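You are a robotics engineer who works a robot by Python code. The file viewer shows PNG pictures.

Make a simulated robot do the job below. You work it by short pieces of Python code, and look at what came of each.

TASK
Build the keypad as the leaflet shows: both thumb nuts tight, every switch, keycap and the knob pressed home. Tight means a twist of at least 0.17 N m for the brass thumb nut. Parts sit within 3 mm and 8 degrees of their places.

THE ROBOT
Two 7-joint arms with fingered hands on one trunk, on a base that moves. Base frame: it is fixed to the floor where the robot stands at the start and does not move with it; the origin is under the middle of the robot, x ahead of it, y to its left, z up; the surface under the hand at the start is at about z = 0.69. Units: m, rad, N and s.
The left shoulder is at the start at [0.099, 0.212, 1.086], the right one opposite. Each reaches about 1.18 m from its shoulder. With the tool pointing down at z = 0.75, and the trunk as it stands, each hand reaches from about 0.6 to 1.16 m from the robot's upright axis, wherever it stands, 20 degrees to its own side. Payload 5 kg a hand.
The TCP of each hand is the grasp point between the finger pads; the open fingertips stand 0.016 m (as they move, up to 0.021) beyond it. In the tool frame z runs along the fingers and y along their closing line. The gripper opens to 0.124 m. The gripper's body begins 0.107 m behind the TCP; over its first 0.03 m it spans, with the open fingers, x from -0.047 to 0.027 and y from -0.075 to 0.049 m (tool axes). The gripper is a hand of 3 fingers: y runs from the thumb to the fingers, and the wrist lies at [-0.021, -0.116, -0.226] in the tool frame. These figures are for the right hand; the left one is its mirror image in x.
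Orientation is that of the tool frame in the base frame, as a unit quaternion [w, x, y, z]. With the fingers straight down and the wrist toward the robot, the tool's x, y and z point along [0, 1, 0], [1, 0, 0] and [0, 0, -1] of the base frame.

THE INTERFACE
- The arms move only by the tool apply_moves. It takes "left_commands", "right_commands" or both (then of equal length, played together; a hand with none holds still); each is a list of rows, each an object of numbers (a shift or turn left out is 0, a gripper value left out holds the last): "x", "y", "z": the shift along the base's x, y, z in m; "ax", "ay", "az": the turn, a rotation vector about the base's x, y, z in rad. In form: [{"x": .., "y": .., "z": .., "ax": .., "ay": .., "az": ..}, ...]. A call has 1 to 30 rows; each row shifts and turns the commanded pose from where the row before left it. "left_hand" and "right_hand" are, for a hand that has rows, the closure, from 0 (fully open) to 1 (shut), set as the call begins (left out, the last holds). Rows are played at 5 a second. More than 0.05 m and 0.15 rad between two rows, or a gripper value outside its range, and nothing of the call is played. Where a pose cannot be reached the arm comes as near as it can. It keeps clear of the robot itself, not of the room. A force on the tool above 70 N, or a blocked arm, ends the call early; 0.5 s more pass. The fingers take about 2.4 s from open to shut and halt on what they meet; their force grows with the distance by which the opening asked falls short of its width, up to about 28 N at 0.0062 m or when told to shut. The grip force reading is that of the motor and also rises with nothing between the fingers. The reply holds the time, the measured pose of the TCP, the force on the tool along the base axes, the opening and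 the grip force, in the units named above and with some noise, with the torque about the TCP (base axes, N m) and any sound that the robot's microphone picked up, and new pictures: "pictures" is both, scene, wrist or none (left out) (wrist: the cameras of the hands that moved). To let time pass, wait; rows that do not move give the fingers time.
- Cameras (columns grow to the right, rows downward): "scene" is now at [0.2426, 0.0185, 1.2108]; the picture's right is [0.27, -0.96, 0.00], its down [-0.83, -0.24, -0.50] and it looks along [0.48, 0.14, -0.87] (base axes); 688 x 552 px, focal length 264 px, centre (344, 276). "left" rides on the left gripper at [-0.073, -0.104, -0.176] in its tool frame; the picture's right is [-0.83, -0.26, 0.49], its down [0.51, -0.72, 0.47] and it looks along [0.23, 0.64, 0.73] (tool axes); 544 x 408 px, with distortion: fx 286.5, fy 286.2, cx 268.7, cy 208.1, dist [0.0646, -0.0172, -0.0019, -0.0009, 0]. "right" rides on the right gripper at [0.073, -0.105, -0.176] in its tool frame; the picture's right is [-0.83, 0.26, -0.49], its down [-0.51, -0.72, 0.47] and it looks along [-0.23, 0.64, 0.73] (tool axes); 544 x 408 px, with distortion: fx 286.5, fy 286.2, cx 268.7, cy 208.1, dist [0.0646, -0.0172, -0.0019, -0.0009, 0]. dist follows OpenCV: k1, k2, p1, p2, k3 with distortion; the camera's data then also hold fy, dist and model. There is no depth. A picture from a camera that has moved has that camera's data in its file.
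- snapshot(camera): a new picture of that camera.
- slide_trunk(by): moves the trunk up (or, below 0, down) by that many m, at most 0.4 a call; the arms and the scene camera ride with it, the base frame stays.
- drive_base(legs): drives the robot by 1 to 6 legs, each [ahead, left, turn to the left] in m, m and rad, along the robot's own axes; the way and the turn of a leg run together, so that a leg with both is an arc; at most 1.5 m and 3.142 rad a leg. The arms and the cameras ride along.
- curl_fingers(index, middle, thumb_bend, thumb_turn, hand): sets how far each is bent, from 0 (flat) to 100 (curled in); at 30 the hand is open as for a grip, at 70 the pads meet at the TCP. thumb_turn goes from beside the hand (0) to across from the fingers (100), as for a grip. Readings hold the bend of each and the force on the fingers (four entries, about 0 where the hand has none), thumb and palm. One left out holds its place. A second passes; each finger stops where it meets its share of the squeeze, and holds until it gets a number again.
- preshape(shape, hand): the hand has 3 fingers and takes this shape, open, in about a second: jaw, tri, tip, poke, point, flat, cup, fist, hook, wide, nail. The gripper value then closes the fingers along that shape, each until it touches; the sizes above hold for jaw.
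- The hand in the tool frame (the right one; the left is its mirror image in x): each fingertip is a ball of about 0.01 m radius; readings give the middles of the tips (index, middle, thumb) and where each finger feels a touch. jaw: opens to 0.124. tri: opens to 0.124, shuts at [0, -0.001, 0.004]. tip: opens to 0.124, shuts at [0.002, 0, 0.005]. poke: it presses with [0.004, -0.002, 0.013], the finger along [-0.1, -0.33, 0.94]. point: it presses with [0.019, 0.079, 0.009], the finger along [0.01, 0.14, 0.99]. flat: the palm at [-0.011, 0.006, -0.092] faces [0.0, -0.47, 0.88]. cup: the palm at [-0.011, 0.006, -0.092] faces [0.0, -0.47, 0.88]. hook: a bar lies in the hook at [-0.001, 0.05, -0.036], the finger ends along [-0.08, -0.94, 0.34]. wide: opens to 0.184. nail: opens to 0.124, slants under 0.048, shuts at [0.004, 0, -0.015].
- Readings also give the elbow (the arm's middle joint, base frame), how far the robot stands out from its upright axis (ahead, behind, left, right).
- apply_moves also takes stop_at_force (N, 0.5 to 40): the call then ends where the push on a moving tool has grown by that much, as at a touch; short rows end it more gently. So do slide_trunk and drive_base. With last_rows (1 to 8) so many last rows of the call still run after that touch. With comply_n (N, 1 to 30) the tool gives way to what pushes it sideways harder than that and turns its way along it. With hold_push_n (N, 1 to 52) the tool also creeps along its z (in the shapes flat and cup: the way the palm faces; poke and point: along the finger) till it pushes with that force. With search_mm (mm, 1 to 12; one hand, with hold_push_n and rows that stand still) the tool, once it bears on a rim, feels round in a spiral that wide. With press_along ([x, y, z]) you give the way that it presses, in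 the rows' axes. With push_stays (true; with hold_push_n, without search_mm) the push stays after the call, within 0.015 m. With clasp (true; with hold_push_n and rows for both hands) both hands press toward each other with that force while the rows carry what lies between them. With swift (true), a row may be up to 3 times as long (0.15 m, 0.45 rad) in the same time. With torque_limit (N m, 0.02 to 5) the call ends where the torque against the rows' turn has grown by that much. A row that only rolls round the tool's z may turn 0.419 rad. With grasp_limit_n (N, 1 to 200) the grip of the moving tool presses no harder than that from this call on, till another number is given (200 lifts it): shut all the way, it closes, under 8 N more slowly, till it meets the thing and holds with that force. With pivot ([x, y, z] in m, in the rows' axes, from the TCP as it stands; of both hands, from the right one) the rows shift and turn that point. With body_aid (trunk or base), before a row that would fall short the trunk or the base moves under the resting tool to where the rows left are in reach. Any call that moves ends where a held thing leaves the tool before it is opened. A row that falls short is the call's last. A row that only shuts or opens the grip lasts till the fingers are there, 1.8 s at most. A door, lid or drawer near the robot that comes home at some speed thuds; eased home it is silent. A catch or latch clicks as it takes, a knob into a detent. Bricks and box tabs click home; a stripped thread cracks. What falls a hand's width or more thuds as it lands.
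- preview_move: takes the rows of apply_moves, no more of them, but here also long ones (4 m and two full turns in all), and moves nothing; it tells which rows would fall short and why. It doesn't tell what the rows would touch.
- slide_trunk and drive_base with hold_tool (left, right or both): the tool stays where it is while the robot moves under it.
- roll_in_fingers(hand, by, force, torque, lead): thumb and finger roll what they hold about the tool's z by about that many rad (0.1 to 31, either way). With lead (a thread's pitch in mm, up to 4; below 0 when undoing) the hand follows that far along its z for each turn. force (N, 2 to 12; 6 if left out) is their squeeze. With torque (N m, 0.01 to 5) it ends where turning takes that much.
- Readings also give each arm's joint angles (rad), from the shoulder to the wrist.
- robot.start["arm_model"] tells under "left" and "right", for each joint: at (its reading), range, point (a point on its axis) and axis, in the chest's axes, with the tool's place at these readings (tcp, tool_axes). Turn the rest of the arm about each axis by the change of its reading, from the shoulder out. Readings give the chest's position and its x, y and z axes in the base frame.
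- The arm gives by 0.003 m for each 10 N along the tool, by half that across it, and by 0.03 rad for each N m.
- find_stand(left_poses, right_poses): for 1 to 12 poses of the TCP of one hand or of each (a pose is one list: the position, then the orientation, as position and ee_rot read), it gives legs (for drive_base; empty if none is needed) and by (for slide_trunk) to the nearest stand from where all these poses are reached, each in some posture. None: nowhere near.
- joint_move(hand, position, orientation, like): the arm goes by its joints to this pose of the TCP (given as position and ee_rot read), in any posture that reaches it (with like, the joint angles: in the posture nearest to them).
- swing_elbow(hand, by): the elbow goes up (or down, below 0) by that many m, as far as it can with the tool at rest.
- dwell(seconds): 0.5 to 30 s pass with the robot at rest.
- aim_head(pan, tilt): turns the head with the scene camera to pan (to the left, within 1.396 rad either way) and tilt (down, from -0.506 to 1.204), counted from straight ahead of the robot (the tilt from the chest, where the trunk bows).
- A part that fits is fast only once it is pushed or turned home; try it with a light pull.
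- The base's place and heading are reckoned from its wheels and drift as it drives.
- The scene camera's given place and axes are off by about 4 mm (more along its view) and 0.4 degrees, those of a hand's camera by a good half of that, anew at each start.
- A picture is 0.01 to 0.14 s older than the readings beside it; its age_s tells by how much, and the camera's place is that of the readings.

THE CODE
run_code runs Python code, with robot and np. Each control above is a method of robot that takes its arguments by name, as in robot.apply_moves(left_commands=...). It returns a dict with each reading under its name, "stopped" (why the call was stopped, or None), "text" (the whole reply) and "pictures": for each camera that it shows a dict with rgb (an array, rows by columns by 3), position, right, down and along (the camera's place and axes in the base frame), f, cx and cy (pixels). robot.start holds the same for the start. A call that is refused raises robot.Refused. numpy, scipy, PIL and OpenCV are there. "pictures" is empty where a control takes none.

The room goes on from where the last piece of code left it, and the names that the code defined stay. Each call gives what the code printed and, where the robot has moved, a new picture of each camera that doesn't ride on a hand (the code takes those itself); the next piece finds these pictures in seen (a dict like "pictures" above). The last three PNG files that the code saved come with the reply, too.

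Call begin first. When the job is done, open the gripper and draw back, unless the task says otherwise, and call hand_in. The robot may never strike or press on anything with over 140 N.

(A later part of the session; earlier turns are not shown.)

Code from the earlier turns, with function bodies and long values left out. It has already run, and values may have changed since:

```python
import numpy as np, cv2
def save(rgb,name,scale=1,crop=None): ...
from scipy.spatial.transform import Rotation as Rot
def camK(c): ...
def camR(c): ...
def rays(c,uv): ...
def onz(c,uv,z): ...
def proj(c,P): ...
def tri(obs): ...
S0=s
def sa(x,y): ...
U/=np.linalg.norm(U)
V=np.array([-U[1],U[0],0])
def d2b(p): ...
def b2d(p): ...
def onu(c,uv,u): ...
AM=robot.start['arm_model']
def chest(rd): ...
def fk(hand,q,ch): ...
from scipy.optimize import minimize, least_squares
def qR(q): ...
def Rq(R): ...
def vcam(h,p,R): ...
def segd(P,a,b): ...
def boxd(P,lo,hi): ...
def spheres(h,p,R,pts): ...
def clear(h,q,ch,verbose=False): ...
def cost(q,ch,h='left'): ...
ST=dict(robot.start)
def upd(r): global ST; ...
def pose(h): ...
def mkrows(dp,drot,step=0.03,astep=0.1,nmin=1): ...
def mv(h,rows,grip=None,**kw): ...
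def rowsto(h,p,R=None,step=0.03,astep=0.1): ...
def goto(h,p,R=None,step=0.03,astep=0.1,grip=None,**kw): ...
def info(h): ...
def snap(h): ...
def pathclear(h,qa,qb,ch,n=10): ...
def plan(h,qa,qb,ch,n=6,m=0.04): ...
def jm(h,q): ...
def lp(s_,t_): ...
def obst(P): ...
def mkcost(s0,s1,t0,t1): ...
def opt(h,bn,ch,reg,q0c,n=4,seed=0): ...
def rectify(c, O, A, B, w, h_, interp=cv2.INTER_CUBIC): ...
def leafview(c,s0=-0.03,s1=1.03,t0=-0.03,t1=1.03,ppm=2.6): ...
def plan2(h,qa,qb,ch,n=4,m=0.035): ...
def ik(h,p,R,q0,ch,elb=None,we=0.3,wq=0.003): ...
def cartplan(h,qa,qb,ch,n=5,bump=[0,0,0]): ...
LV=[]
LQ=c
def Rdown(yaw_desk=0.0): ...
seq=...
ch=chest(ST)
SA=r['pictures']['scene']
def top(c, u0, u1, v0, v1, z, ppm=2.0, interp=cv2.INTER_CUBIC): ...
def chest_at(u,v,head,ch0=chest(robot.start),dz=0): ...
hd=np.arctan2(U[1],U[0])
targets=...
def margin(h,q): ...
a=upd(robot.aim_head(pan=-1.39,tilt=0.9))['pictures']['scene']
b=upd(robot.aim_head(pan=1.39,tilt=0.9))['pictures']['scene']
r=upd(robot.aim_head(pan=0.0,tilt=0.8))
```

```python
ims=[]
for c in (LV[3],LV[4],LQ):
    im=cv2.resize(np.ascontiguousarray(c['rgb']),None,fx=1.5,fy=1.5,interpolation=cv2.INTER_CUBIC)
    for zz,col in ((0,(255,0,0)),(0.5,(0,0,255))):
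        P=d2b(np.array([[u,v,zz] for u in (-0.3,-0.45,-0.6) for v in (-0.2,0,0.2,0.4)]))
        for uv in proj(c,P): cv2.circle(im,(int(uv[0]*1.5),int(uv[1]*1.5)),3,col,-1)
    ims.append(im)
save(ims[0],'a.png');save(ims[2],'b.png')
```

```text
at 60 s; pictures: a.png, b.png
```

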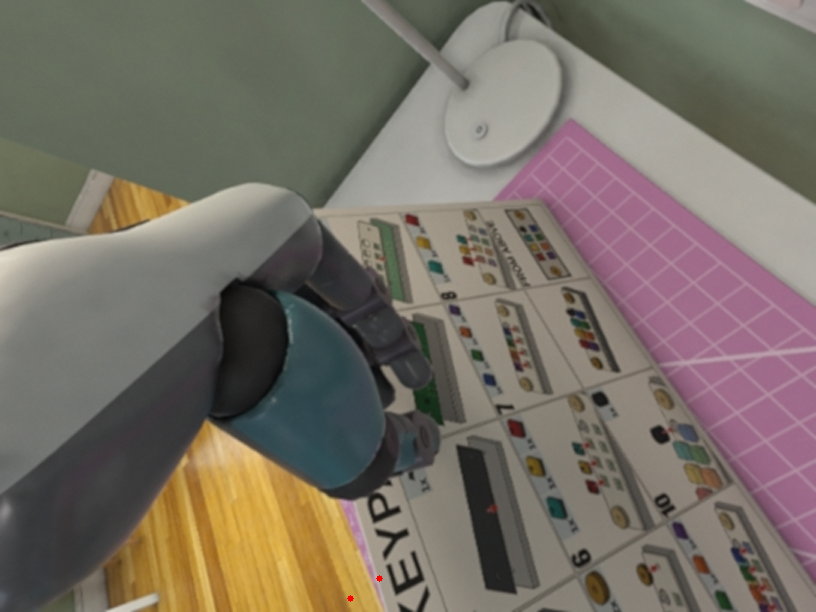

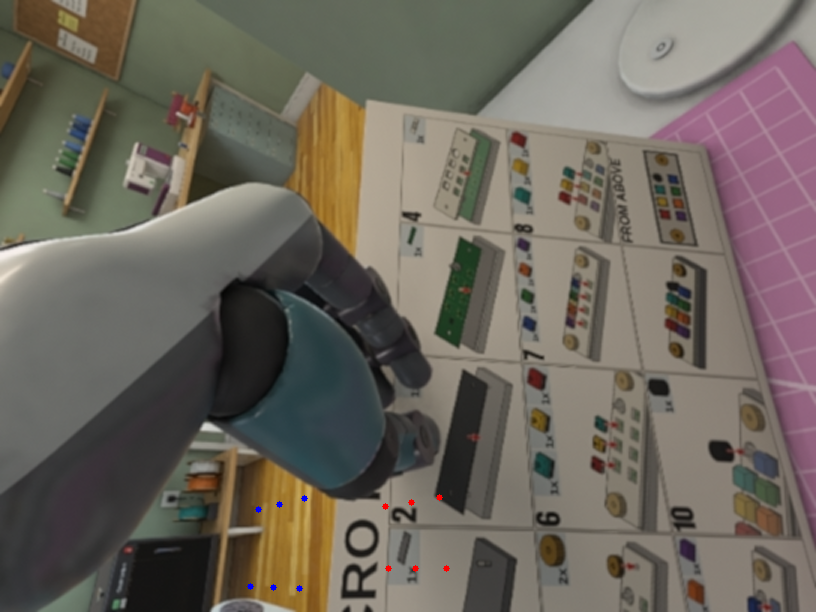

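```python
r=upd(robot.drive_base(legs=[[-0.12,0.03,0.0]]));print(r['stopped'],r['robot x, y, heading'])
if not r['stopped']:
    r=upd(robot.drive_base(legs=[[-0.105,0.02,0.0],[0,0,0.25]]));print(r['stopped'],r['robot x, y, heading'])
print(r['text'])
info('left');info('right')
```

```text
None [-0.119, 0.0335, -0.001]
None [-0.2246, 0.0531, 0.25]
time_s: 64.1
left_position: [0.2682, 0.4686, 1.0186]
left_ee_rot: [0.0, 0.563, 0.826, -0.001]
left_wrist_force: [0.4, -0.5, -1.0]
left_ft_torque: [0.03, -0.01, 0.0]
left_finger_gap: 0.0137
left_grasp_force: 0.1
left_shape: jaw
left_bend: [66.0, 66.0, 65.0, 100.0]
left_finger forces: [0.0, 0.0, 0.1, 0.0, 0.0, 0.1]
left_fingertips: [[-0.0083, 0.0164, 0.0049], [0.0153, 0.0161, 0.0048], [0.0003, -0.0175, 0.0032]]
left_joint angles: [1.963, 1.215, -0.831, 2.386, 1.265, -1.756, 1.14]
left_elbow: [-0.1079, 0.753, 1.0589]
right_position: [0.4657, 0.0113, 1.0105]
right_ee_rot: [0.0, 0.612, 0.791, 0.0]
right_wrist_force: [0.8, 0.1, 0.0]
right_ft_torque: [0.0, 0.0, -0.02]
right_finger_gap: 0.1236
right_grasp_force: 0.0
right_shape: jaw
right_bend: [30.0, 30.0, 30.0, 97.0]
right_finger forces: [0.1, 0.0, 0.0, 0.0, 0.1, 0.0]
right_fingertips: [[0.0083, 0.0711, 0.0034], [-0.0161, 0.0718, 0.0048], [-0.0006, -0.0719, 0.0024]]
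right_joint angles: [1.808, 0.892, -0.688, 2.229, -2.066, 1.876, -2.162]
right_elbow: [0.3075, -0.3991, 0.9827]
trunk travel left (down, up): [-0.27, 0.293]
robot x, y, heading: [-0.2246, 0.0531, 0.25]
stands out: [0.756, 0.298, 0.739, 0.663]
chest position: [-0.145, 0.0727, 1.0932]
chest axes: [[0.7792, 0.2018, -0.5934], [-0.2505, 0.9681, 0.0004], [0.5746, 0.1483, 0.8049]]
head pan, tilt: [0.0, 0.798]
left t 64.1 desk [0.4033 0.359  1.0186] base [0.2682 0.4686 1.0186] F [0.4, -0.5, -1.0] gap 0.0137 ff [0.0, 0.0, 0.1, 0.0, 0.0, 0.1] elbow [0.1372 0.7482 1.0589] q [1.963, 1.215, -0.831, 2.386, 1.265, -1.756, 1.14] (np.float64(0.158), 'stand', 'fing')
right t 64.1 desk [ 0.4451 -0.1374  1.0105] base [0.4657 0.0113 1.0105] F [0.8, 0.1, 0.0] gap 0.1236 ff [0.1, 0.0, 0.0, 0.0, 0.1, 0.0] elbow [ 0.1646 -0.4762  0.9827] q [1.808, 0.892, -0.688, 2.229, -2.066, 1.876, -2.162] (np.float64(0.169), 'bolster', 'upper')
at 64 s; pictures: scene
```

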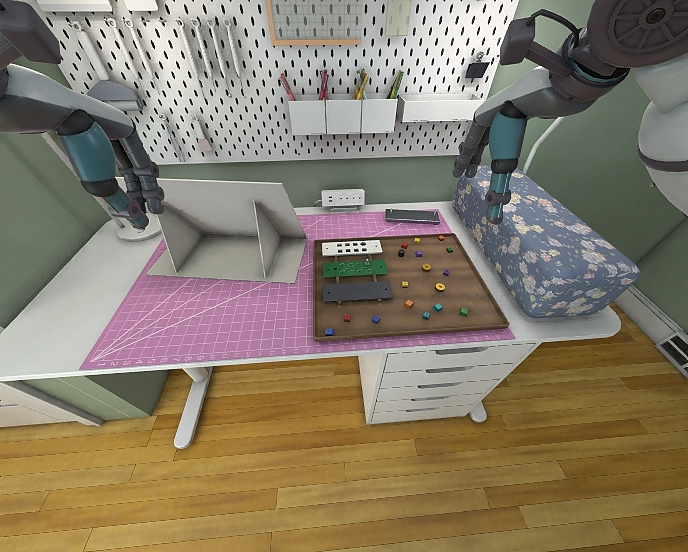

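```python
chA=chest(ST)
r=upd(robot.slide_trunk(by=0.1));print(r['stopped'],r['chest position'],r['chest axes'],r['trunk travel left (down, up)'],r['robot x, y, heading']);info('left');info('right')
chB=chest(ST)
def table(h,chc,q0,yaws,z=0.73,tg=targets,dz=0.0):
    for n,(u,v) in tg.items():
        out=[]
        for yaw in yaws:
            qq=np.array(q0,float);qq[6]+=-yaw if h=='right' else yaw
            best=None
            for ez in (0.9,1.0,1.1):
                q,e=ik(h,d2b([u,v,z]),Rdown(yaw),qq,chc,elb=d2b([0.2,-0.4 if h=='right' else 0.5,ez+dz]),we=0.1,wq=0.005)
                sc=e*10-min(margin(h,q),0.3)*0.1-min(clear(h,q,chc,True)[0],0.05)
                if best is None or sc<best[0]: best=(sc,q,e)
            _,q,e=best
            el=b2d(fk(h,q,chc)[2][3])
            out.append(f"{e*1000:.0f}/{margin(h,q):.2f}/{clear(h,q,chc,True)[0]:.2f}/z{el[2]:.2f}")
        print('  ',n,out)
for nm,chc in (('low',chA),('high',chB)):
    print(nm,'flipped');table('right',chc,[1.6,1.0,-0.9,1.8,1.2,-1.5,1.0],(-0.9,-0.2,0.5,1.0,1.4))
```

```text
None [-0.1613, 0.0678, 1.1878] [[0.8257, 0.2142, -0.5219], [-0.2511, 0.968, -0.0001], [0.5051, 0.1311, 0.853]] [-0.37, 0.193] [-0.2246, 0.0532, 0.25]
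left t 65.9 desk [0.4031 0.3593 1.1181] base [0.2679 0.4688 1.1181] F [-0.4, -0.1, 0.1] gap 0.0137 ff [0.1, 0.0, 0.1, 0.0, 0.0, 0.1] elbow [0.1661 0.7161 1.089 ] q [1.63, 1.051, -0.52, 2.346, 1.168, -1.934, 1.051] (np.float64(0.175), 'stand', 'fing')
right t 65.9 desk [ 0.447  -0.1357  1.1092] base [0.467  0.0135 1.1092] F [-0.2, 1.1, 0.2] gap 0.1236 ff [0.0, 0.0, 0.1, 0.1, 0.0, 0.0] elbow [ 0.1421 -0.4877  1.1148] q [1.833, 0.935, -0.829, 2.182, -2.026, 1.789, -2.147] (np.float64(0.23), 'lampR', 'hand')
low flipped
   blue ['0/0.05/0.11/z1.04', '0/0.24/0.07/z0.96', '0/0.23/0.09/z0.89', '0/0.32/0.10/z0.98', '0/0.43/0.09/z0.98']
   green ['0/0.26/0.08/z1.13', '0/0.23/0.10/z1.03', '0/0.35/0.05/z1.02', '0/0.49/0.03/z1.01', '0/0.62/0.02/z0.99']
   foam ['0/0.20/0.06/z1.05', '0/0.35/0.07/z0.90', '0/0.46/0.11/z1.08', '0/0.58/0.10/z1.08', '0/0.71/0.06/z0.98']
   white ['0/0.38/0.00/z1.05', '0/0.67/0.03/z0.98', '0/0.95/0.07/z0.98', '0/0.97/0.06/z0.98', '0/0.90/0.07/z0.98']
   orange ['0/0.50/0.04/z0.99', '0/0.64/0.05/z1.09', '0/0.68/0.02/z1.08', '0/0.90/0.00/z0.97', '0/0.62/-0.00/z0.98']
   base ['0/0.64/0.02/z1.00', '0/0.92/0.03/z0.99', '0/0.75/0.03/z0.99', '6/0.13/0.01/z1.01', '48/0.12/0.01/z1.02']
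   baseR ['0/0.68/0.03/z0.99', '0/0.76/0.04/z1.05', '0/0.70/0.01/z0.99', '15/0.12/-0.00/z1.02', '57/0.12/0.01/z1.02']
high flipped
   blue ['0/0.05/0.11/z1.03', '0/0.33/0.09/z0.98', '0/0.35/0.09/z0.99', '0/0.44/0.10/z1.08', '0/0.55/0.12/z1.08']
   green ['0/0.39/0.08/z1.13', '0/0.35/0.10/z1.17', '0/0.47/0.05/z1.06', '0/0.50/0.03/z1.16', '0/0.69/0.02/z1.14']
   foam ['0/0.22/0.06/z1.05', '0/0.47/0.12/z0.92', '0/0.58/0.11/z1.08', '0/0.70/0.10/z1.08', '0/0.83/0.07/z0.92']
   white ['0/0.33/0.00/z1.00', '0/0.74/0.03/z0.99', '0/0.93/0.09/z0.99', '0/0.89/0.07/z1.00', '0/0.83/0.07/z1.05']
   orange ['0/0.57/0.04/z1.00', '0/0.90/0.05/z1.09', '0/0.98/0.02/z1.08', '0/0.87/0.00/z1.00', '0/0.54/-0.00/z1.05']
   base ['0/0.58/0.02/z1.06', '0/0.77/0.03/z1.06', '0/0.44/0.03/z1.05', '37/0.12/0.04/z1.06', '78/0.12/0.04/z1.07']
   baseR ['0/0.63/0.03/z1.06', '0/0.76/0.04/z1.07', '0/0.32/0.01/z1.05', '45/0.12/0.01/z1.07', '86/0.12/0.02/z1.07']
at 66 s; pictures: scene
```

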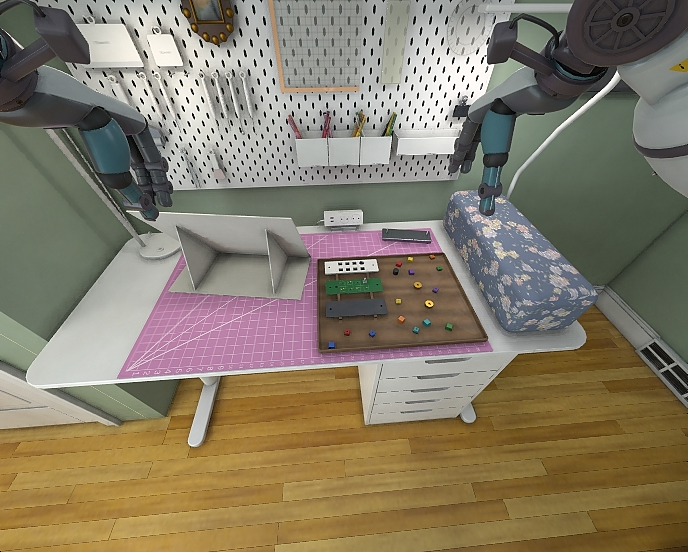

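```python
q=np.array(ST['right_joint angles']);ch=chest(ST)
seq=[]
for a in (1.0,0.25):
    x=q.copy();x[5]=a;seq.append(x)
for a in (-0.25,-1.0,-q[5]):
    x=q.copy();x[4]+=np.pi;x[6]+=np.pi;x[5]=a;seq.append(x)
for x in seq:
    qn=np.array(ST['right_joint angles']);cl=min(pathclear('right',qn,x,ch,12));print(cl,b2d(fk('right',x,ch)[0]))
    if cl[0]<0.04: print('tight');break
    r=jm('right',x); info('right')
    if r['stopped'] or np.abs(np.array(ST['right_joint angles'])-x).max()>0.5: print('deviation');break
```

```text
(np.float64(0.199), 'stand', 'tip') [0.4934 0.0098 1.2231]
right t 68.2 desk [0.4926 0.0099 1.2235] base [0.4639 0.1661 1.2235] F [-0.4, -0.8, -0.2] gap 0.1236 ff [0.1, 0.0, 0.0, 0.0, 0.0, 0.0] elbow [ 0.1036 -0.5135  1.2195] q [2.241, 1.056, -1.328, 2.178, -2.005, 0.754, -2.0] (np.float64(0.236), 'stand', 'tip')
(np.float64(0.235), 'stand', 'tip') [0.4317 0.0785 1.3812]
right t 70.5 desk [0.43   0.0795 1.3827] base [0.3824 0.2121 1.3827] F [-0.5, 0.3, -0.2] gap 0.1236 ff [0.1, 0.1, 0.0, 0.1, 0.0, 0.1] elbow [ 0.072  -0.5095  1.3159] q [2.702, 1.049, -1.862, 2.182, -1.152, -0.284, -2.77] (np.float64(0.3), 'stand', 'fore')
deviation
at 71 s; pictures: scene
```

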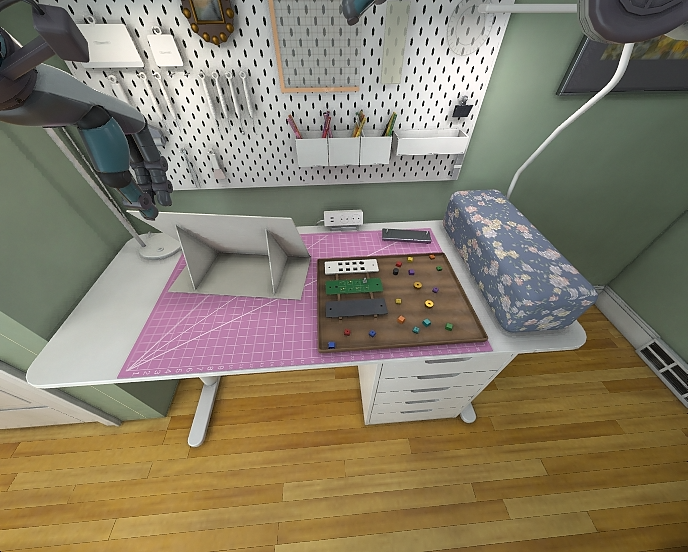

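```python
for x in seq[3:]:
    qn=np.array(ST['right_joint angles']);cl=min(pathclear('right',qn,x,ch,12));print(cl,[b2d(fk('right',qn+(x-qn)*t,ch)[0]).round(2).tolist() for t in (0.25,0.5,0.75,1)])
    if cl[0]<0.04: print('tight');break
    try: r=jm('right',x); info('right')
    except robot.Refused as e: print('refused',e);break
    if r['stopped'] or np.abs(np.array(ST['right_joint angles'])-x)[4:].max()>0.9: print('deviation');break
```

```text
(np.float64(0.181), 'lampR', 'tip') [[0.46, 0.04, 1.49], [0.55, -0.05, 1.45], [0.57, -0.05, 1.31], [0.49, 0.01, 1.22]]
right t 76.8 desk [0.4935 0.0124 1.2228] base [0.4639 0.1687 1.2228] F [-0.5, 0.7, 0.7] gap 0.1236 ff [0.0, 0.0, 0.0, 0.0, 0.0, 0.0] elbow [ 0.1015 -0.5135  1.2382] q [2.318, 1.061, -1.436, 2.182, 1.117, -0.705, 1.183] (np.float64(0.234), 'stand', 'tip')
(np.float64(0.198), 'stand', 'tip') [[0.5, -0.02, 1.19], [0.49, -0.05, 1.16], [0.48, -0.09, 1.13], [0.45, -0.14, 1.11]]
right t 79.0 desk [ 0.4443 -0.1355  1.1157] base [0.4643 0.0128 1.1157] F [0.4, -0.6, 0.0] gap 0.1236 ff [0.0, 0.0, 0.1, 0.1, 0.0, 0.1] elbow [ 0.1328 -0.4991  1.1511] q [1.958, 0.988, -0.974, 2.183, 1.166, -1.707, 1.037] (np.float64(0.23), 'lampR', 'hand')
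at 79 s; pictures: scene
```

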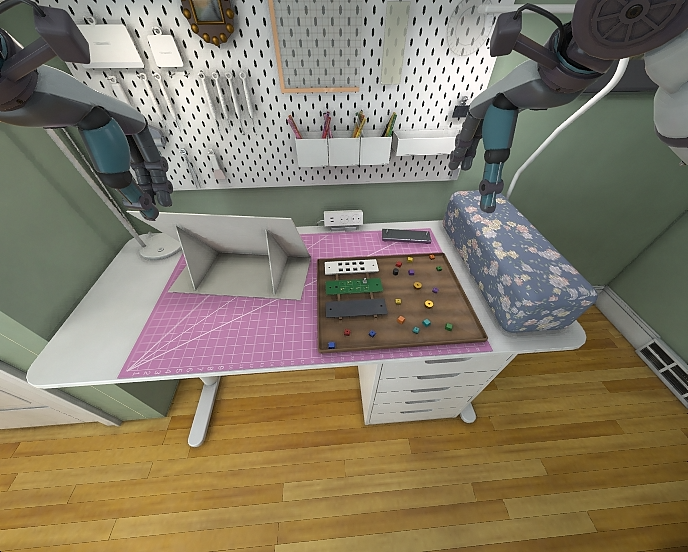

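```python
r=upd(robot.slide_trunk(by=-0.05));print(r['stopped'],r['chest position'])
r=upd(robot.drive_base(legs=[[0.05,-0.01,0.0]]));print(r['stopped'],r['robot x, y, heading'])
r=upd(robot.preshape(shape='nail',hand='right'));print(r['right_fingertips'],r['right_finger_gap'],r['right_bend'])
upd(robot.aim_head(pan=-0.25,tilt=0.75))
def sim(h,p,R,n=6):
    # rough clearance along a straight move
    ch=chest(ST);q=np.array(ST[h+'_joint angles']);p0,R0_=pose(h);dr=Rot.from_matrix(R@R0_.T).as_rotvec();out=[]
    for t in np.linspace(0,1,n+1)[1:]:
        q,e=ik(h,p0+(p-p0)*t,Rot.from_rotvec(dr*t).as_matrix()@R0_,q,ch,wq=0.02);out.append(clear(h,q,ch,True))
    return min(out),round(e,4),round(margin(h,q),2)
def go(h,uvz,yaw=None,R=None,grip=None,step=0.03,astep=0.1,**kw):
    if R is None: R=pose(h)[1] if yaw is None else Rdown(yaw)
    return goto(h,d2b(uvz),R,step,astep,grip,**kw)
print(sim('right',d2b([0.52,-0.08,0.80]),Rdown(0)))
go('right',[0.52,-0.08,0.80],0,grip=0.8);info('right');print(ST['right_fingertips'])
c=snap('right');save(c['rgb'],'r.png',2)
```

```text
None [-0.1563, 0.0704, 1.1434]
None [-0.1768, 0.0536, 0.255]
[[0.0, 0.0709, 0.0032], [-0.0128, -0.0039, -0.0548], [-0.0006, -0.0719, 0.0024]] 0.1163 [31.0, 92.0, 30.0, 97.0]
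((np.float64(0.071), 'bolster', 'fore'), np.float64(0.0), np.float64(0.33))
right t 86.5 desk [ 0.521  -0.0793  0.7993] base [0.5192 0.0905 0.7993] F [0.3, 1.0, -0.5] gap 0.0249 ff [0.1, 0.1, 0.0, 0.0, 0.0, 0.1] elbow [ 0.1722 -0.4599  0.913 ] q [1.412, 0.82, -0.941, 2.178, 0.625, -1.529, 1.002] (np.float64(0.074), 'bolster', 'fore')
[[0.006, 0.0202, -0.0142], [-0.0133, -0.0052, -0.0581], [0.0025, -0.023, -0.0173]]
at 86 s; pictures: scene, r.png
```

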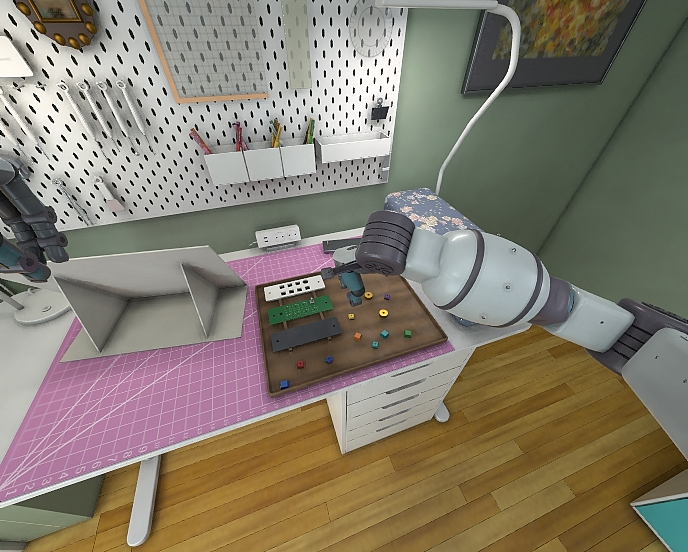

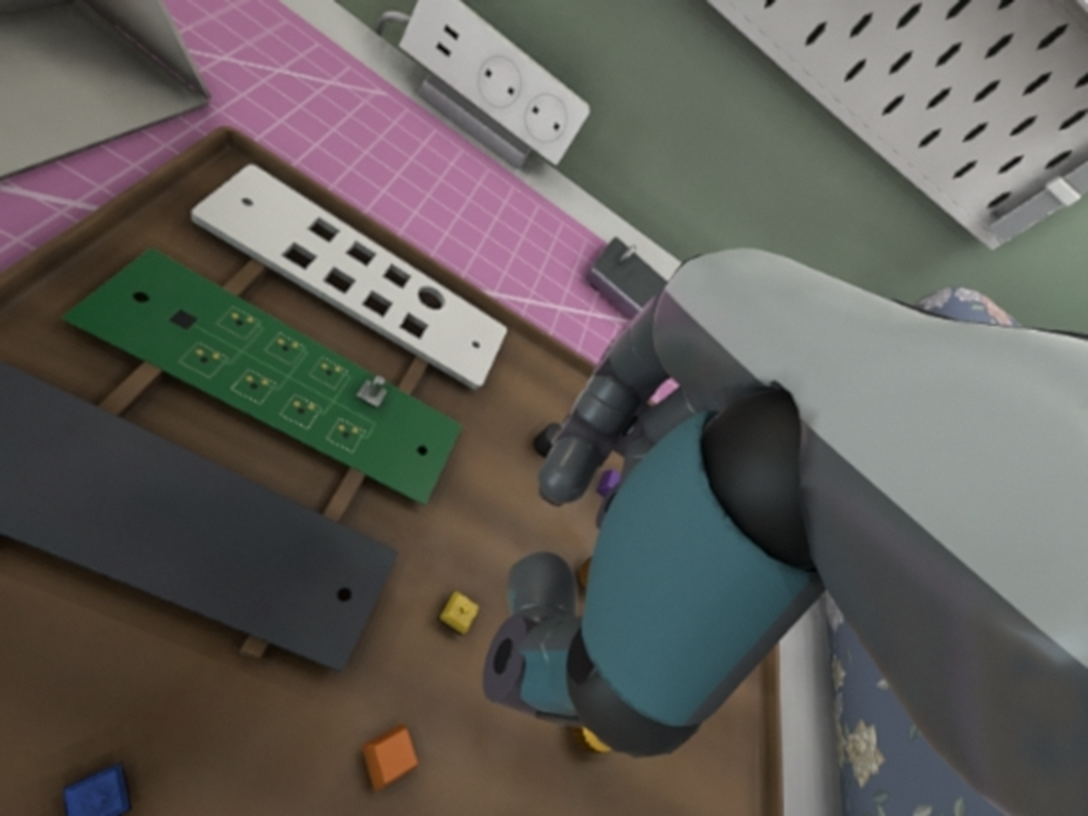

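```python
def shot(h,n=1):
    cs=[snap(h) for _ in range(n)];c=dict(cs[-1])
    if n>1:
        c['rgb']=np.round(np.mean([x['rgb'] for x in cs],0)).astype(np.uint8)
        for k in ('position','right','down','along'): c[k]=np.mean([x[k] for x in cs],0)
    c['tool']=pose(h);c['hand']=h;c['q']=ST[h+'_joint angles'];return c
def Rt(yaw,tu=0,tv=0): return Rot.from_rotvec(U*tu+V*tv).as_matrix()@Rdown(yaw)
def settle(h,n=2): return mv(h,[dict(x=0)]*n)
views=[(0.52,-0.08,0.76,0,0,0),(0.58,-0.08,0.76,0.4,0,0),(0.62,-0.09,0.77,0.8,0,0),(0.66,-0.06,0.78,1.2,0,0),(0.66,-0.05,0.80,0.6,0.25,0),(0.62,-0.04,0.79,0.2,0,0.25),
(0.56,-0.03,0.77,0,0,0),(0.56,-0.06,0.80,-0.4,0,0),(0.52,-0.1,0.80,-0.3,-0.25,0),(0.58,-0.1,0.80,0.2,0,-0.25),(0.6,0.0,0.79,0.3,-0.2,0.1),(0.58,-0.07,0.86,0.3,0,0)]
CV=[]
for u,v,z,yaw,tu,tv in views:
    R=Rt(yaw,tu,tv);s_=sim('right',d2b([u,v,z]),R,3)
    pv=robot.preview_move(right_commands=rowsto('right',d2b([u,v,z]),R))['text']
    if s_[0][0]<0.025 or not pv.startswith('every'): print('skip',s_,pv[:150]);continue
    r=go('right',[u,v,z],R=R)
    if r['stopped']: break
    settle('right');CV.append(shot('right'));p,R_=pose('right')
    print(b2d(p)-[u,v,z],Rot.from_matrix(R_@R.T).as_rotvec(),ST['right_joint angles'],clear('right',np.array(ST['right_joint angles']),chest(ST),True))
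def sheet(ims,cols,name,scale=1):
    h_=max(i.shape[0] for i in ims);w=max(i.shape[1] for i in ims);rows=(len(ims)+cols-1)//cols
    S=np.zeros((rows*(h_+2),cols*(w+2),3),np.uint8)
    for i,im in enumerate(ims): S[(i//cols)*(h_+2):(i//cols)*(h_+2)+im.shape[0],(i%cols)*(w+2):(i%cols)*(w+2)+im.shape[1]]=im
    save(S,name,scale)
sheet([c['rgb'][:,:330] for c in CV],4,'a.png')
```

```text
[-0.0022 -0.0011  0.0004] [ 0.0065 -0.0047 -0.0027] [1.347, 0.827, -0.958, 2.161, 0.555, -1.459, 1.009] (np.float64(0.069), 'bolster', 'fore')
[0.0011 0.0013 0.001 ] [0.0025 0.0055 0.0022] [1.443, 0.82, -0.981, 1.946, 0.845, -1.18, 0.504] (np.float64(0.037), 'bolster', 'fore')
[ 0.0009 -0.0006 -0.0004] [-0.0024 -0.0015 -0.0006] [1.539, 0.798, -1.002, 1.74, 1.222, -1.084, -0.091] (np.float64(0.027), 'bolster', 'fore')
[-0.0005 -0.0001 -0.0018] [-0.     -0.002   0.0012] [1.623, 0.648, -0.998, 1.489, 1.492, -1.206, -0.628] (np.float64(0.033), 'bolster', 'fore')
skip ((np.float64(0.016), 'bolster', 'fore'), np.float64(0.0), np.float64(0.83)) every row is in reach
right fingertips at the last pose, as now bent (base frame): [[0.652, 0.18, 0.819], [0.654, 0.139, 0.854], [0.626, 0.143, 0.815]
[-0.0001  0.0008  0.0017] [ 0.0002 -0.0013 -0.0001] [1.658, 0.644, -1.084, 1.733, 0.981, -1.445, 0.684] (np.float64(0.053), 'bolster', 'fore')
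[ 0.0011 -0.0016  0.0006] [ 0.      0.     -0.0027] [1.536, 0.731, -1.129, 2.053, 0.588, -1.463, 1.082] (np.float64(0.061), 'bolster', 'fore')
[-0.0015  0.0011  0.0012] [0.     0.     0.0028] [1.548, 0.686, -1.086, 2.066, 0.525, -1.763, 1.386] (np.float64(0.061), 'bolster', 'fore')
[ 0.0005  0.0006 -0.0018] [ 0.004  -0.0009  0.0023] [1.595, 0.744, -1.204, 2.159, 0.44, -1.868, 1.257] (np.float64(0.079), 'bolster', 'fore')
[ 0.0001 -0.0013  0.0008] [-0.0066 -0.0019 -0.001 ] [1.543, 0.956, -1.159, 2.124, 0.497, -1.101, 0.941] (np.float64(0.067), 'bolster', 'fore')
[-0.0001  0.0017  0.0009] [ 0.003   0.0039 -0.0022] [1.747, 0.606, -1.262, 1.85, 0.815, -1.471, 0.738] (np.float64(0.067), 'bolster', 'upper')
[ 0.0001  0.0001 -0.001 ] [ 0.0017 -0.0054  0.0002] [1.71, 0.859, -1.124, 2.023, 0.923, -1.281, 0.724] (np.float64(0.104), 'bolster', 'fore')
at 108 s; pictures: scene, a.png
```

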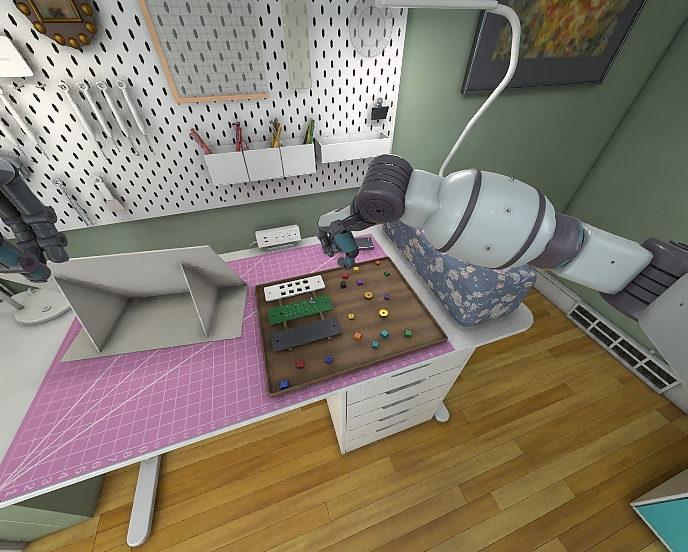

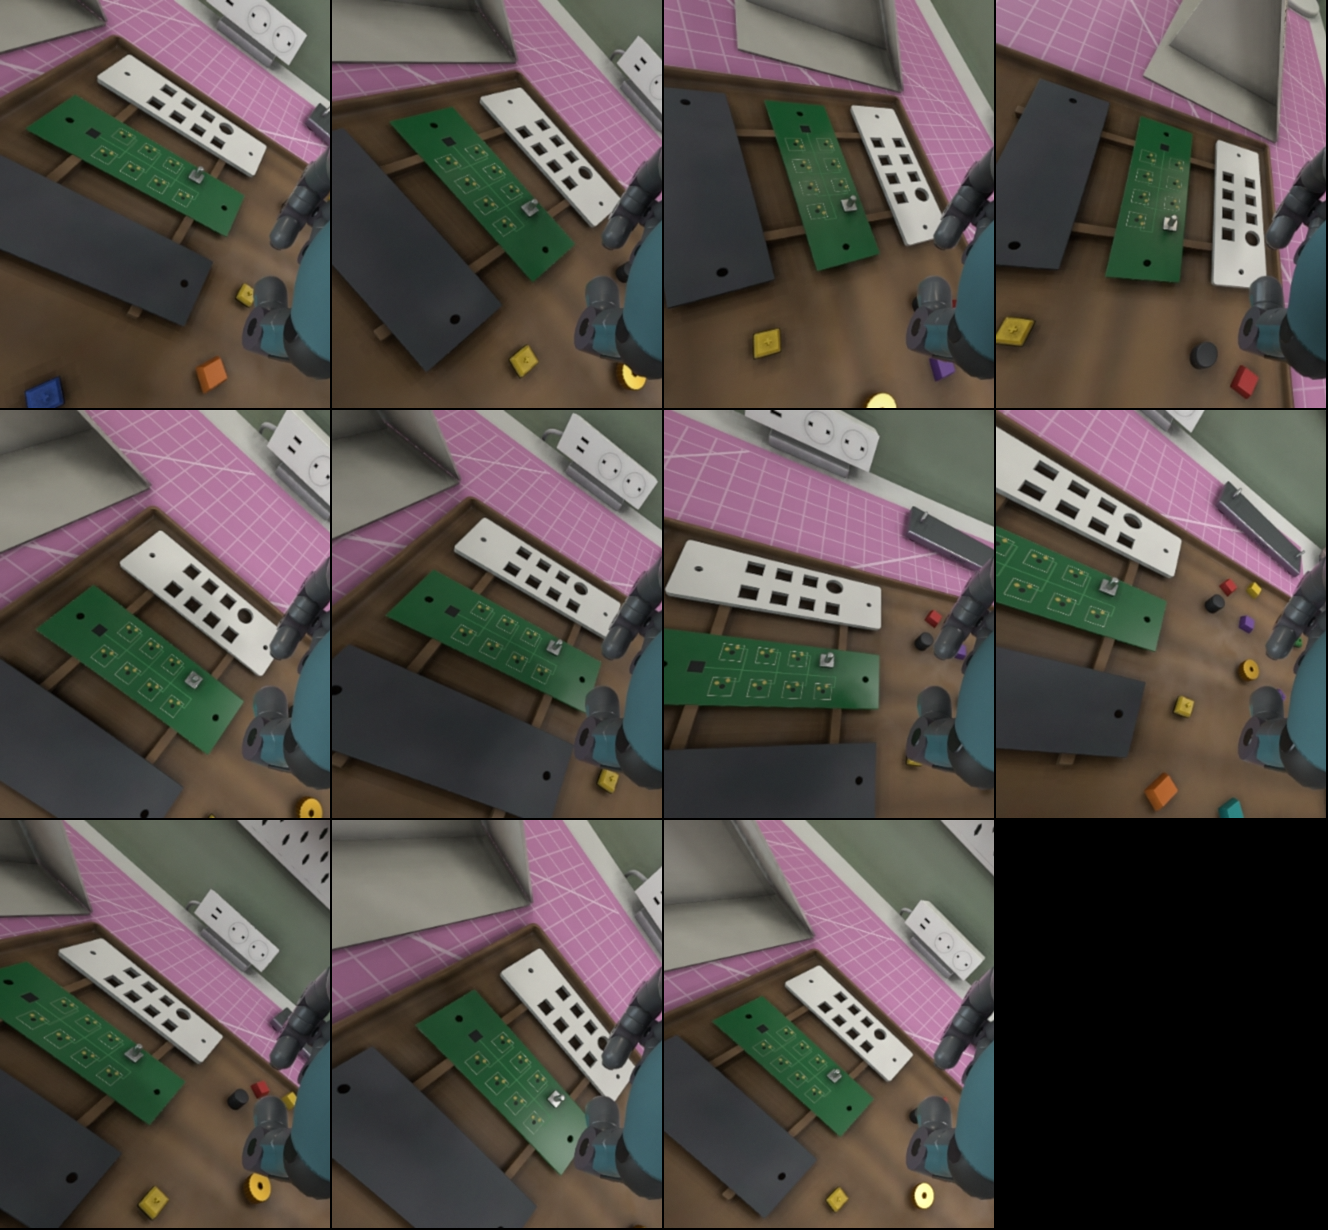

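```python
def blob(c,uv,rad=9,dark=True):
    g=np.asarray(c['rgb']).astype(float).max(2) if dark else np.asarray(c['rgb']).astype(float).mean(2)
    x,y=int(round(uv[0])),int(round(uv[1]))
    if x<rad+2 or y<rad+2 or x>g.shape[1]-rad-3 or y>g.shape[0]-rad-3: return None
    p=g[y-rad:y+rad+1,x-rad:x+rad+1];s=cv2.GaussianBlur(p,(0,0),1.0)
    if not dark: p=-p;s=-s
    bg=np.median(p);j,i=np.unravel_index(s.argmin(),s.shape);mn=s.min()
    if bg-mn<12: return None
    m=(s<(bg+mn)/2).astype(np.uint8);n,lab=cv2.connectedComponents(m);m=(lab==lab[j,i]).astype(np.uint8)
    if m[0].any() or m[-1].any() or m[:,0].any() or m[:,-1].any(): return None
    m=cv2.dilate(m,np.ones((3,3),np.uint8),iterations=2);w=np.clip(bg-p-0.15*(bg-mn),0,None)*m
    Y,X=np.mgrid[-rad:rad+1,-rad:rad+1];return np.array([x+(X*w).sum()/w.sum(),y+(Y*w).sum()/w.sum()])
init={'pcbR':[(0,(223,208)),(3,(1147-996,263)),(2,(846-664,246))],'pcbL':[(0,(70,113)),(2,(800-664,114)),(1,(433-332,125))],'chip':[(0,(93,133)),(2,(806-664,129)),(3,(1165-996,147))],
'foamR':[(0,(184,283)),(2,(722-664,272)),(3,(1014-996,245))],'foamL':[(2,(685-664,102)),(3,(1073-996,100)),(9,(343-332,1088-820))],'whL':[(0,(128,73)),(2,(877-664,116)),(3,(1239-996,155))],'whR':[(0,(250,153)),(3,(1241-996,271)),(6,(869-664,605-410))]}
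FP={}
for k,o in init.items():
    FP[k],e=tri([(CV[i],uv) for i,uv in o]);print(k,b2d(FP[k]),e)
def corr(c,x):
    c=dict(c);Rc=camR(c);R2=Rc@Rot.from_rotvec(x[:3]).as_matrix()
    c.update(position=np.array(c['position'])+Rc@x[3:6],right=R2[:,0],down=R2[:,1],along=R2[:,2]);return c
def calib(CV,FP,x0=np.zeros(6),it=2):
    keys=list(FP);x=np.r_[x0,np.array([FP[k] for k in keys]).ravel()]
    for _ in range(it):
        obs=[]
        for i,c in enumerate(CV):
            uv=proj(corr(c,x[:6]),x[6:].reshape(-1,3))
            for j in range(len(keys)):
                b=blob(c,uv[j],11)
                if b is not None and np.linalg.norm(b-uv[j])<5: obs.append((i,j,b))
        def f(x):
            P=x[6:].reshape(-1,3);pr=[proj(corr(c,x[:6]),P) for c in CV]
            return np.r_[np.concatenate([pr[i][j]-b for i,j,b in obs]),x[:3]/0.01*0.3,x[3:6]/0.004*0.3]
        o=least_squares(f,x,loss='soft_l1',f_scale=0.5);x=o.x
    e=f(x)[:-6].reshape(-1,2);print('n',len(obs),'rms',np.sqrt((e**2).mean()),'corr',x[:6])
    cov=np.linalg.inv(o.jac.T@o.jac)*(e**2).mean();print('sd',np.sqrt(np.diag(cov))[:9])
    for i in range(len(CV)):
        ee=np.array([e[k] for k,ob in enumerate(obs) if ob[0]==i]);print(i,len(ee),ee.mean(0) if len(ee) else '',ee.std(0) if len(ee) else '')
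    return x[:6],{k:x[6+3*j:9+3*j] for j,k in enumerate(keys)},obs
XC={}
XC['right'],FP,OBS=calib(CV,FP)
for k in FP: print(k,b2d(FP[k]))
```

```text
pcbR [ 0.5887 -0.0363  0.7009] [array([ 0.1, -0.6]), array([0.3, 0.1]), array([-0.8,  0.5])]
pcbL [0.5877 0.1137 0.7051] [array([0.1, 4.4]), array([ 0.3, -2. ]), array([ 1.8, -1.4])]
chip [0.5877 0.0943 0.7029] [array([ 0.1, -0.7]), array([-0.8, -0.3]), array([0.1, 0.7])]
foamR [ 0.5014 -0.0351  0.7042] [array([ 0.1, -0.2]), array([-0.7, -0.1]), array([0.4, 0.3])]
foamL [0.5    0.115  0.7055] [array([-0.9, -0.7]), array([-0.4,  0.4]), array([ 1.2, -0.8])]
whL [0.6735 0.1136 0.7079] [array([-0.1, -0.2]), array([ 0. , -0.1]), array([-0.2,  0.2])]
whR [ 0.6744 -0.0354  0.7062] [array([-0.2,  0.2]), array([-0.5,  0.1]), array([ 0.2, -0.7])]
n 50 rms 0.6888336215147504 corr [-0.0019  0.0044 -0.0062 -0.0012 -0.0024  0.0012]
sd [0.0057 0.0041 0.0033 0.0012 0.0018 0.0013 0.0005 0.0004 0.0012]
0 5 [-0.135  -0.7703] [0.154  0.2992]
1 6 [-0.2186 -0.0766] [0.2938 0.203 ]
2 5 [-0.1828 -0.2609] [0.1126 0.16  ]
3 6 [0.3215 0.2735] [0.2991 0.1057]
4 4 [0.5028 0.0016] [0.3161 0.1593]
5 5 [-1.8413  1.6311] [0.2813 0.1458]
6 5 [ 0.3778 -0.3426] [0.2221 0.2309]
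7 3 [0.9394 0.0184] [0.4476 0.1   ]
8 3 [-0.3677 -0.2495] [0.1842 0.1313]
9 4 [0.1125 0.029 ] [0.1792 0.1034]
10 4 [0.0289 0.6968] [0.0651 0.1325]
pcbR [ 0.5884 -0.0358  0.705 ]
pcbL [0.587  0.1132 0.7047]
chip [0.5872 0.0938 0.7049]
foamR [ 0.5027 -0.0344  0.7059]
foamL [0.5014 0.1109 0.7096]
whL [0.6728 0.1143 0.7082]
whR [ 0.6745 -0.0345  0.7078]
at 108 s; pictures: none, as the robot has not moved
```

```python
def feat_off(c,FP=FP):
    cc=corr(c,XC[c['hand']]);e=[]
    for k,P in FP.items():
        uv=proj(cc,P)[0];b=blob(c,uv,11)
        if b is not None and np.linalg.norm(b-uv)<6: e.append(onz(cc,[b],P[2])[0]-P)
    e=b2d(np.array(e));return (e.mean(0)[:2]*1000).round(2),len(e)
go('right',[0.58,-0.06,0.77],0.1);settle('right')
for i in range(3):
    upd(robot.dwell(seconds=0.5));c=shot('right');print(b2d(c['tool'][0]),b2d(c['position']),c['along'],feat_off(c),ST['right_joint angles'])
for d in ([0.001,0,0],[0.001,0,0],[0.001,0,0],[-0.001,0,0],[-0.001,0,0],[-0.001,0,0],[0,0.001,0],[0,0.001,0],[0,0.001,0],[0,-0.001,0],[0,-0.001,0],[0,-0.001,0],[0,0,0.005],[0,0,-0.005],[0,0,-0.005],[0,0,0.005]):
    mv('right',mkrows(d2b(d),np.zeros(3))+[dict(x=0)]);c=shot('right');print(d,b2d(c['tool'][0]),b2d(c['position']),feat_off(c),ST['time_s'])
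```

```text
[ 0.581  -0.0597  0.7683] [0.4698 0.0034 0.9453] [ 0.6771  0.0497 -0.7342] (array([1.12, 0.84]), 5) [1.597, 0.803, -1.182, 1.998, 0.689, -1.311, 0.958]
[ 0.581  -0.0598  0.7683] [0.4697 0.0033 0.9453] [ 0.6771  0.0497 -0.7343] (array([1.08, 0.78]), 5) [1.597, 0.803, -1.182, 1.998, 0.689, -1.311, 0.958]
[ 0.5809 -0.0597  0.7683] [0.4697 0.0033 0.9453] [ 0.6771  0.0496 -0.7343] (array([1.11, 0.78]), 5) [1.597, 0.803, -1.182, 1.998, 0.689, -1.311, 0.958]
[0.001, 0, 0] [ 0.5816 -0.0604  0.7694] [0.4712 0.0033 0.9441] (array([0.48, 0.24]), 6) 111.4
[0.001, 0, 0] [ 0.5826 -0.0602  0.7703] [0.4722 0.0027 0.9452] (array([ 0.82, -0.62]), 6) 111.9
[0.001, 0, 0] [ 0.5824 -0.0601  0.7701] [0.4721 0.0028 0.9451] (array([ 0.9 , -0.58]), 6) 112.4
[-0.001, 0, 0] [ 0.5824 -0.0601  0.7701] [0.472  0.0028 0.9451] (array([ 0.89, -0.57]), 6) 112.9
[-0.001, 0, 0] [ 0.58   -0.0584  0.7689] [0.4704 0.0034 0.9452] (array([ 0.24, -0.1 ]), 6) 113.4
[-0.001, 0, 0] [ 0.5799 -0.0591  0.7705] [0.4688 0.0028 0.9462] (array([0.31, 0.6 ]), 5) 113.9
[0, 0.001, 0] [ 0.5798 -0.0591  0.771 ] [0.468  0.0033 0.9449] (array([-1.47, -0.38]), 6) 114.4
[0, 0.001, 0] [ 0.5795 -0.0594  0.7701] [0.4685 0.0046 0.9449] (array([-1.23,  0.08]), 6) 114.9
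[0, 0.001, 0] [ 0.5793 -0.0589  0.7702] [0.4682 0.0052 0.945 ] (array([-1.24,  0.06]), 6) 115.7
[0, -0.001, 0] [ 0.5792 -0.0596  0.7684] [0.4686 0.004  0.9455] (array([-0.14, -0.03]), 6) 116.2
[0, -0.001, 0] [ 0.5801 -0.0592  0.7701] [0.4682 0.0027 0.9452] (array([ 0.04, -0.63]), 6) 116.8
[0, -0.001, 0] [ 0.5804 -0.0596  0.7701] [0.4685 0.0023 0.9452] (array([ 0.05, -0.58]), 6) 117.6
[0, 0, 0.005] [ 0.5789 -0.0603  0.7735] [0.4694 0.0026 0.9503] (array([ 0.93, -0.15]), 6) 118.2
[0, 0, -0.005] [ 0.58   -0.0602  0.7695] [0.4706 0.0028 0.9449] (array([1.15, 0.17]), 6) 118.8
[0, 0, -0.005] [ 0.5793 -0.0604  0.764 ] [0.4706 0.002  0.9398] (array([ 1.48, -1.09]), 5) 119.4
[0, 0, 0.005] [ 0.5803 -0.0599  0.7703] [0.4694 0.0027 0.9458] (array([0.71, 0.67]), 5) 119.9
at 120 s; pictures: scene
```

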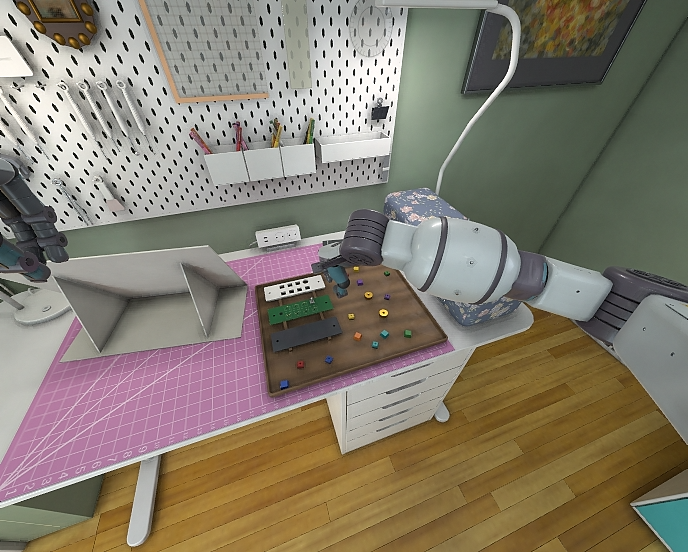

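```python
c0=shot('right');cc0=corr(c0,XC['right'])
ref={k:blob(c0,proj(cc0,P)[0],11) for k,P in FP.items()};ref={k:v for k,v in ref.items() if v is not None}
P0={k:onz(cc0,[v],FP[k][2])[0] for k,v in ref.items()}
f0=fk('right',np.array(ST['right_joint angles']),chest(ST))[0]
cum=np.zeros(3)
for d in ([0.0005,0,0],)*4+([-0.0005,0,0],)*4+([0,0.0005,0],)*4+([0,-0.0005,0],)*4+([0.002,0,0],[0,0.002,0],[-0.002,0,0],[0,-0.002,0],[0,0,0.005],[0,0,-0.005],[0,0,-0.005],[0,0,0.005],[0.02,0,0],[-0.02,0,0],[0,-0.02,0],[0,0.02,0]):
    mv('right',mkrows(d2b(d),np.zeros(3))+[dict(x=0)]);c=shot('right');cum+=d
    cp=dict(cc0);cp['position']=cc0['position']+d2b(cum);e=[]
    for k in ref:
        b=blob(c,proj(cp,P0[k])[0],11)
        if b is not None: e.append(P0[k]-onz(cp,[b],P0[k][2])[0])
    e=b2d(np.array(e))
    print(cum*1000,'true-cmd',(e.mean(0)[:2]*1000).round(2),(e.std(0)[:2]*1000).round(2),'fk-cmd',((b2d(fk('right',np.array(ST['right_joint angles']),chest(ST))[0]-f0)-cum)*1000).round(1))
```

```text
[0.5 0.  0. ] true-cmd [-0.84 -0.15] [0.11 0.09] fk-cmd [-0.6 -0.1 -0.1]
[1. 0. 0.] true-cmd [-0.19 -0.42] [0.13 0.05] fk-cmd [ 0.3 -1.8 -0.3]
[1.5 0.  0. ] true-cmd [-0.85 -0.41] [0.12 0.04] fk-cmd [-1.  -1.7 -1.6]
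[2. 0. 0.] true-cmd [-0.01  0.16] [0.15 0.12] fk-cmd [-0.2 -0.5 -1.3]
[1.5 0.  0. ] true-cmd [-0.91 -0.39] [0.14 0.05] fk-cmd [-0.6 -2.2 -0.7]
[1. 0. 0.] true-cmd [-0.37 -0.45] [0.13 0.05] fk-cmd [-0.1 -2.2 -0.7]
[0.5 0.  0. ] true-cmd [-0.81  0.08] [0.1  0.07] fk-cmd [-0.7 -1.4 -0.3]
[0. 0. 0.] true-cmd [-0.36 -0.12] [0.09 0.08] fk-cmd [-0.2 -1.4 -0.3]
[0.  0.5 0. ] true-cmd [-0.33 -0.64] [0.09 0.09] fk-cmd [-0.2 -1.9 -0.3]
[0. 1. 0.] true-cmd [-0.64 -0.48] [0.12 0.07] fk-cmd [ 0.1 -1.2  0. ]
[0.  1.5 0. ] true-cmd [-0.33 -0.05] [0.12 0.07] fk-cmd [-0.  -0.3  0. ]
[0. 2. 0.] true-cmd [-0.21 -0.59] [0.08 0.07] fk-cmd [ 0.3 -1.3 -0.2]
[0.  1.5 0. ] true-cmd [-0.27 -0.09] [0.09 0.06] fk-cmd [-0.  -0.4  0. ]
[0. 1. 0.] true-cmd [-0.55 -0.65] [0.09 0.05] fk-cmd [-0.3 -1.2 -0.6]
[0.  0.5 0. ] true-cmd [-0.63 -0.08] [0.1  0.04] fk-cmd [-0.3 -0.7 -0.6]
[0. 0. 0.] true-cmd [-0.87 -0.59] [0.08 0.05] fk-cmd [-0.9 -0.7  0. ]
[2. 0. 0.] true-cmd [-0.54 -0.23] [0.12 0.1 ] fk-cmd [-0.2 -1.6 -0.6]
[2. 2. 0.] true-cmd [ 0.11 -0.21] [0.1  0.06] fk-cmd [ 0.4 -1.5 -0.8]
[0. 2. 0.] true-cmd [-0.29 -0.46] [0.06 0.06] fk-cmd [ 0.1 -1.1  0.1]
[0. 0. 0.] true-cmd [-0.88 -0.62] [0.06 0.03] fk-cmd [-0.7 -1.1 -0. ]
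[0. 0. 5.] true-cmd [ 0.   -0.67] [0.07 0.04] fk-cmd [-0.4 -1.2 -0.2]
[0. 0. 0.] true-cmd [-0.52 -0.85] [0.15 0.09] fk-cmd [-0.3 -2.2 -0.9]
[ 0.  0. -5.] true-cmd [-0.21 -0.62] [0.05 0.19] fk-cmd [-0.4 -1.2  0.1]
[0. 0. 0.] true-cmd [-0.78 -0.68] [0.14 0.11] fk-cmd [-0.2 -0.8 -0.5]
[20.  0.  0.] true-cmd [-0.33 -0.49] [0.08 0.23] fk-cmd [-1.2 -2.   0.1]
[0. 0. 0.] true-cmd [-0.14 -0.57] [0.08 0.14] fk-cmd [-0.8 -1.6 -0.7]
[  0. -20.   0.] true-cmd [ 0.31 -0.48] [0.06 0.09] fk-cmd [-0.2 -0.2  0.1]
[0. 0. 0.] true-cmd [-0.25 -0.61] [0.06 0.15] fk-cmd [-1.4 -1.7  0.6]
at 136 s; pictures: scene
```

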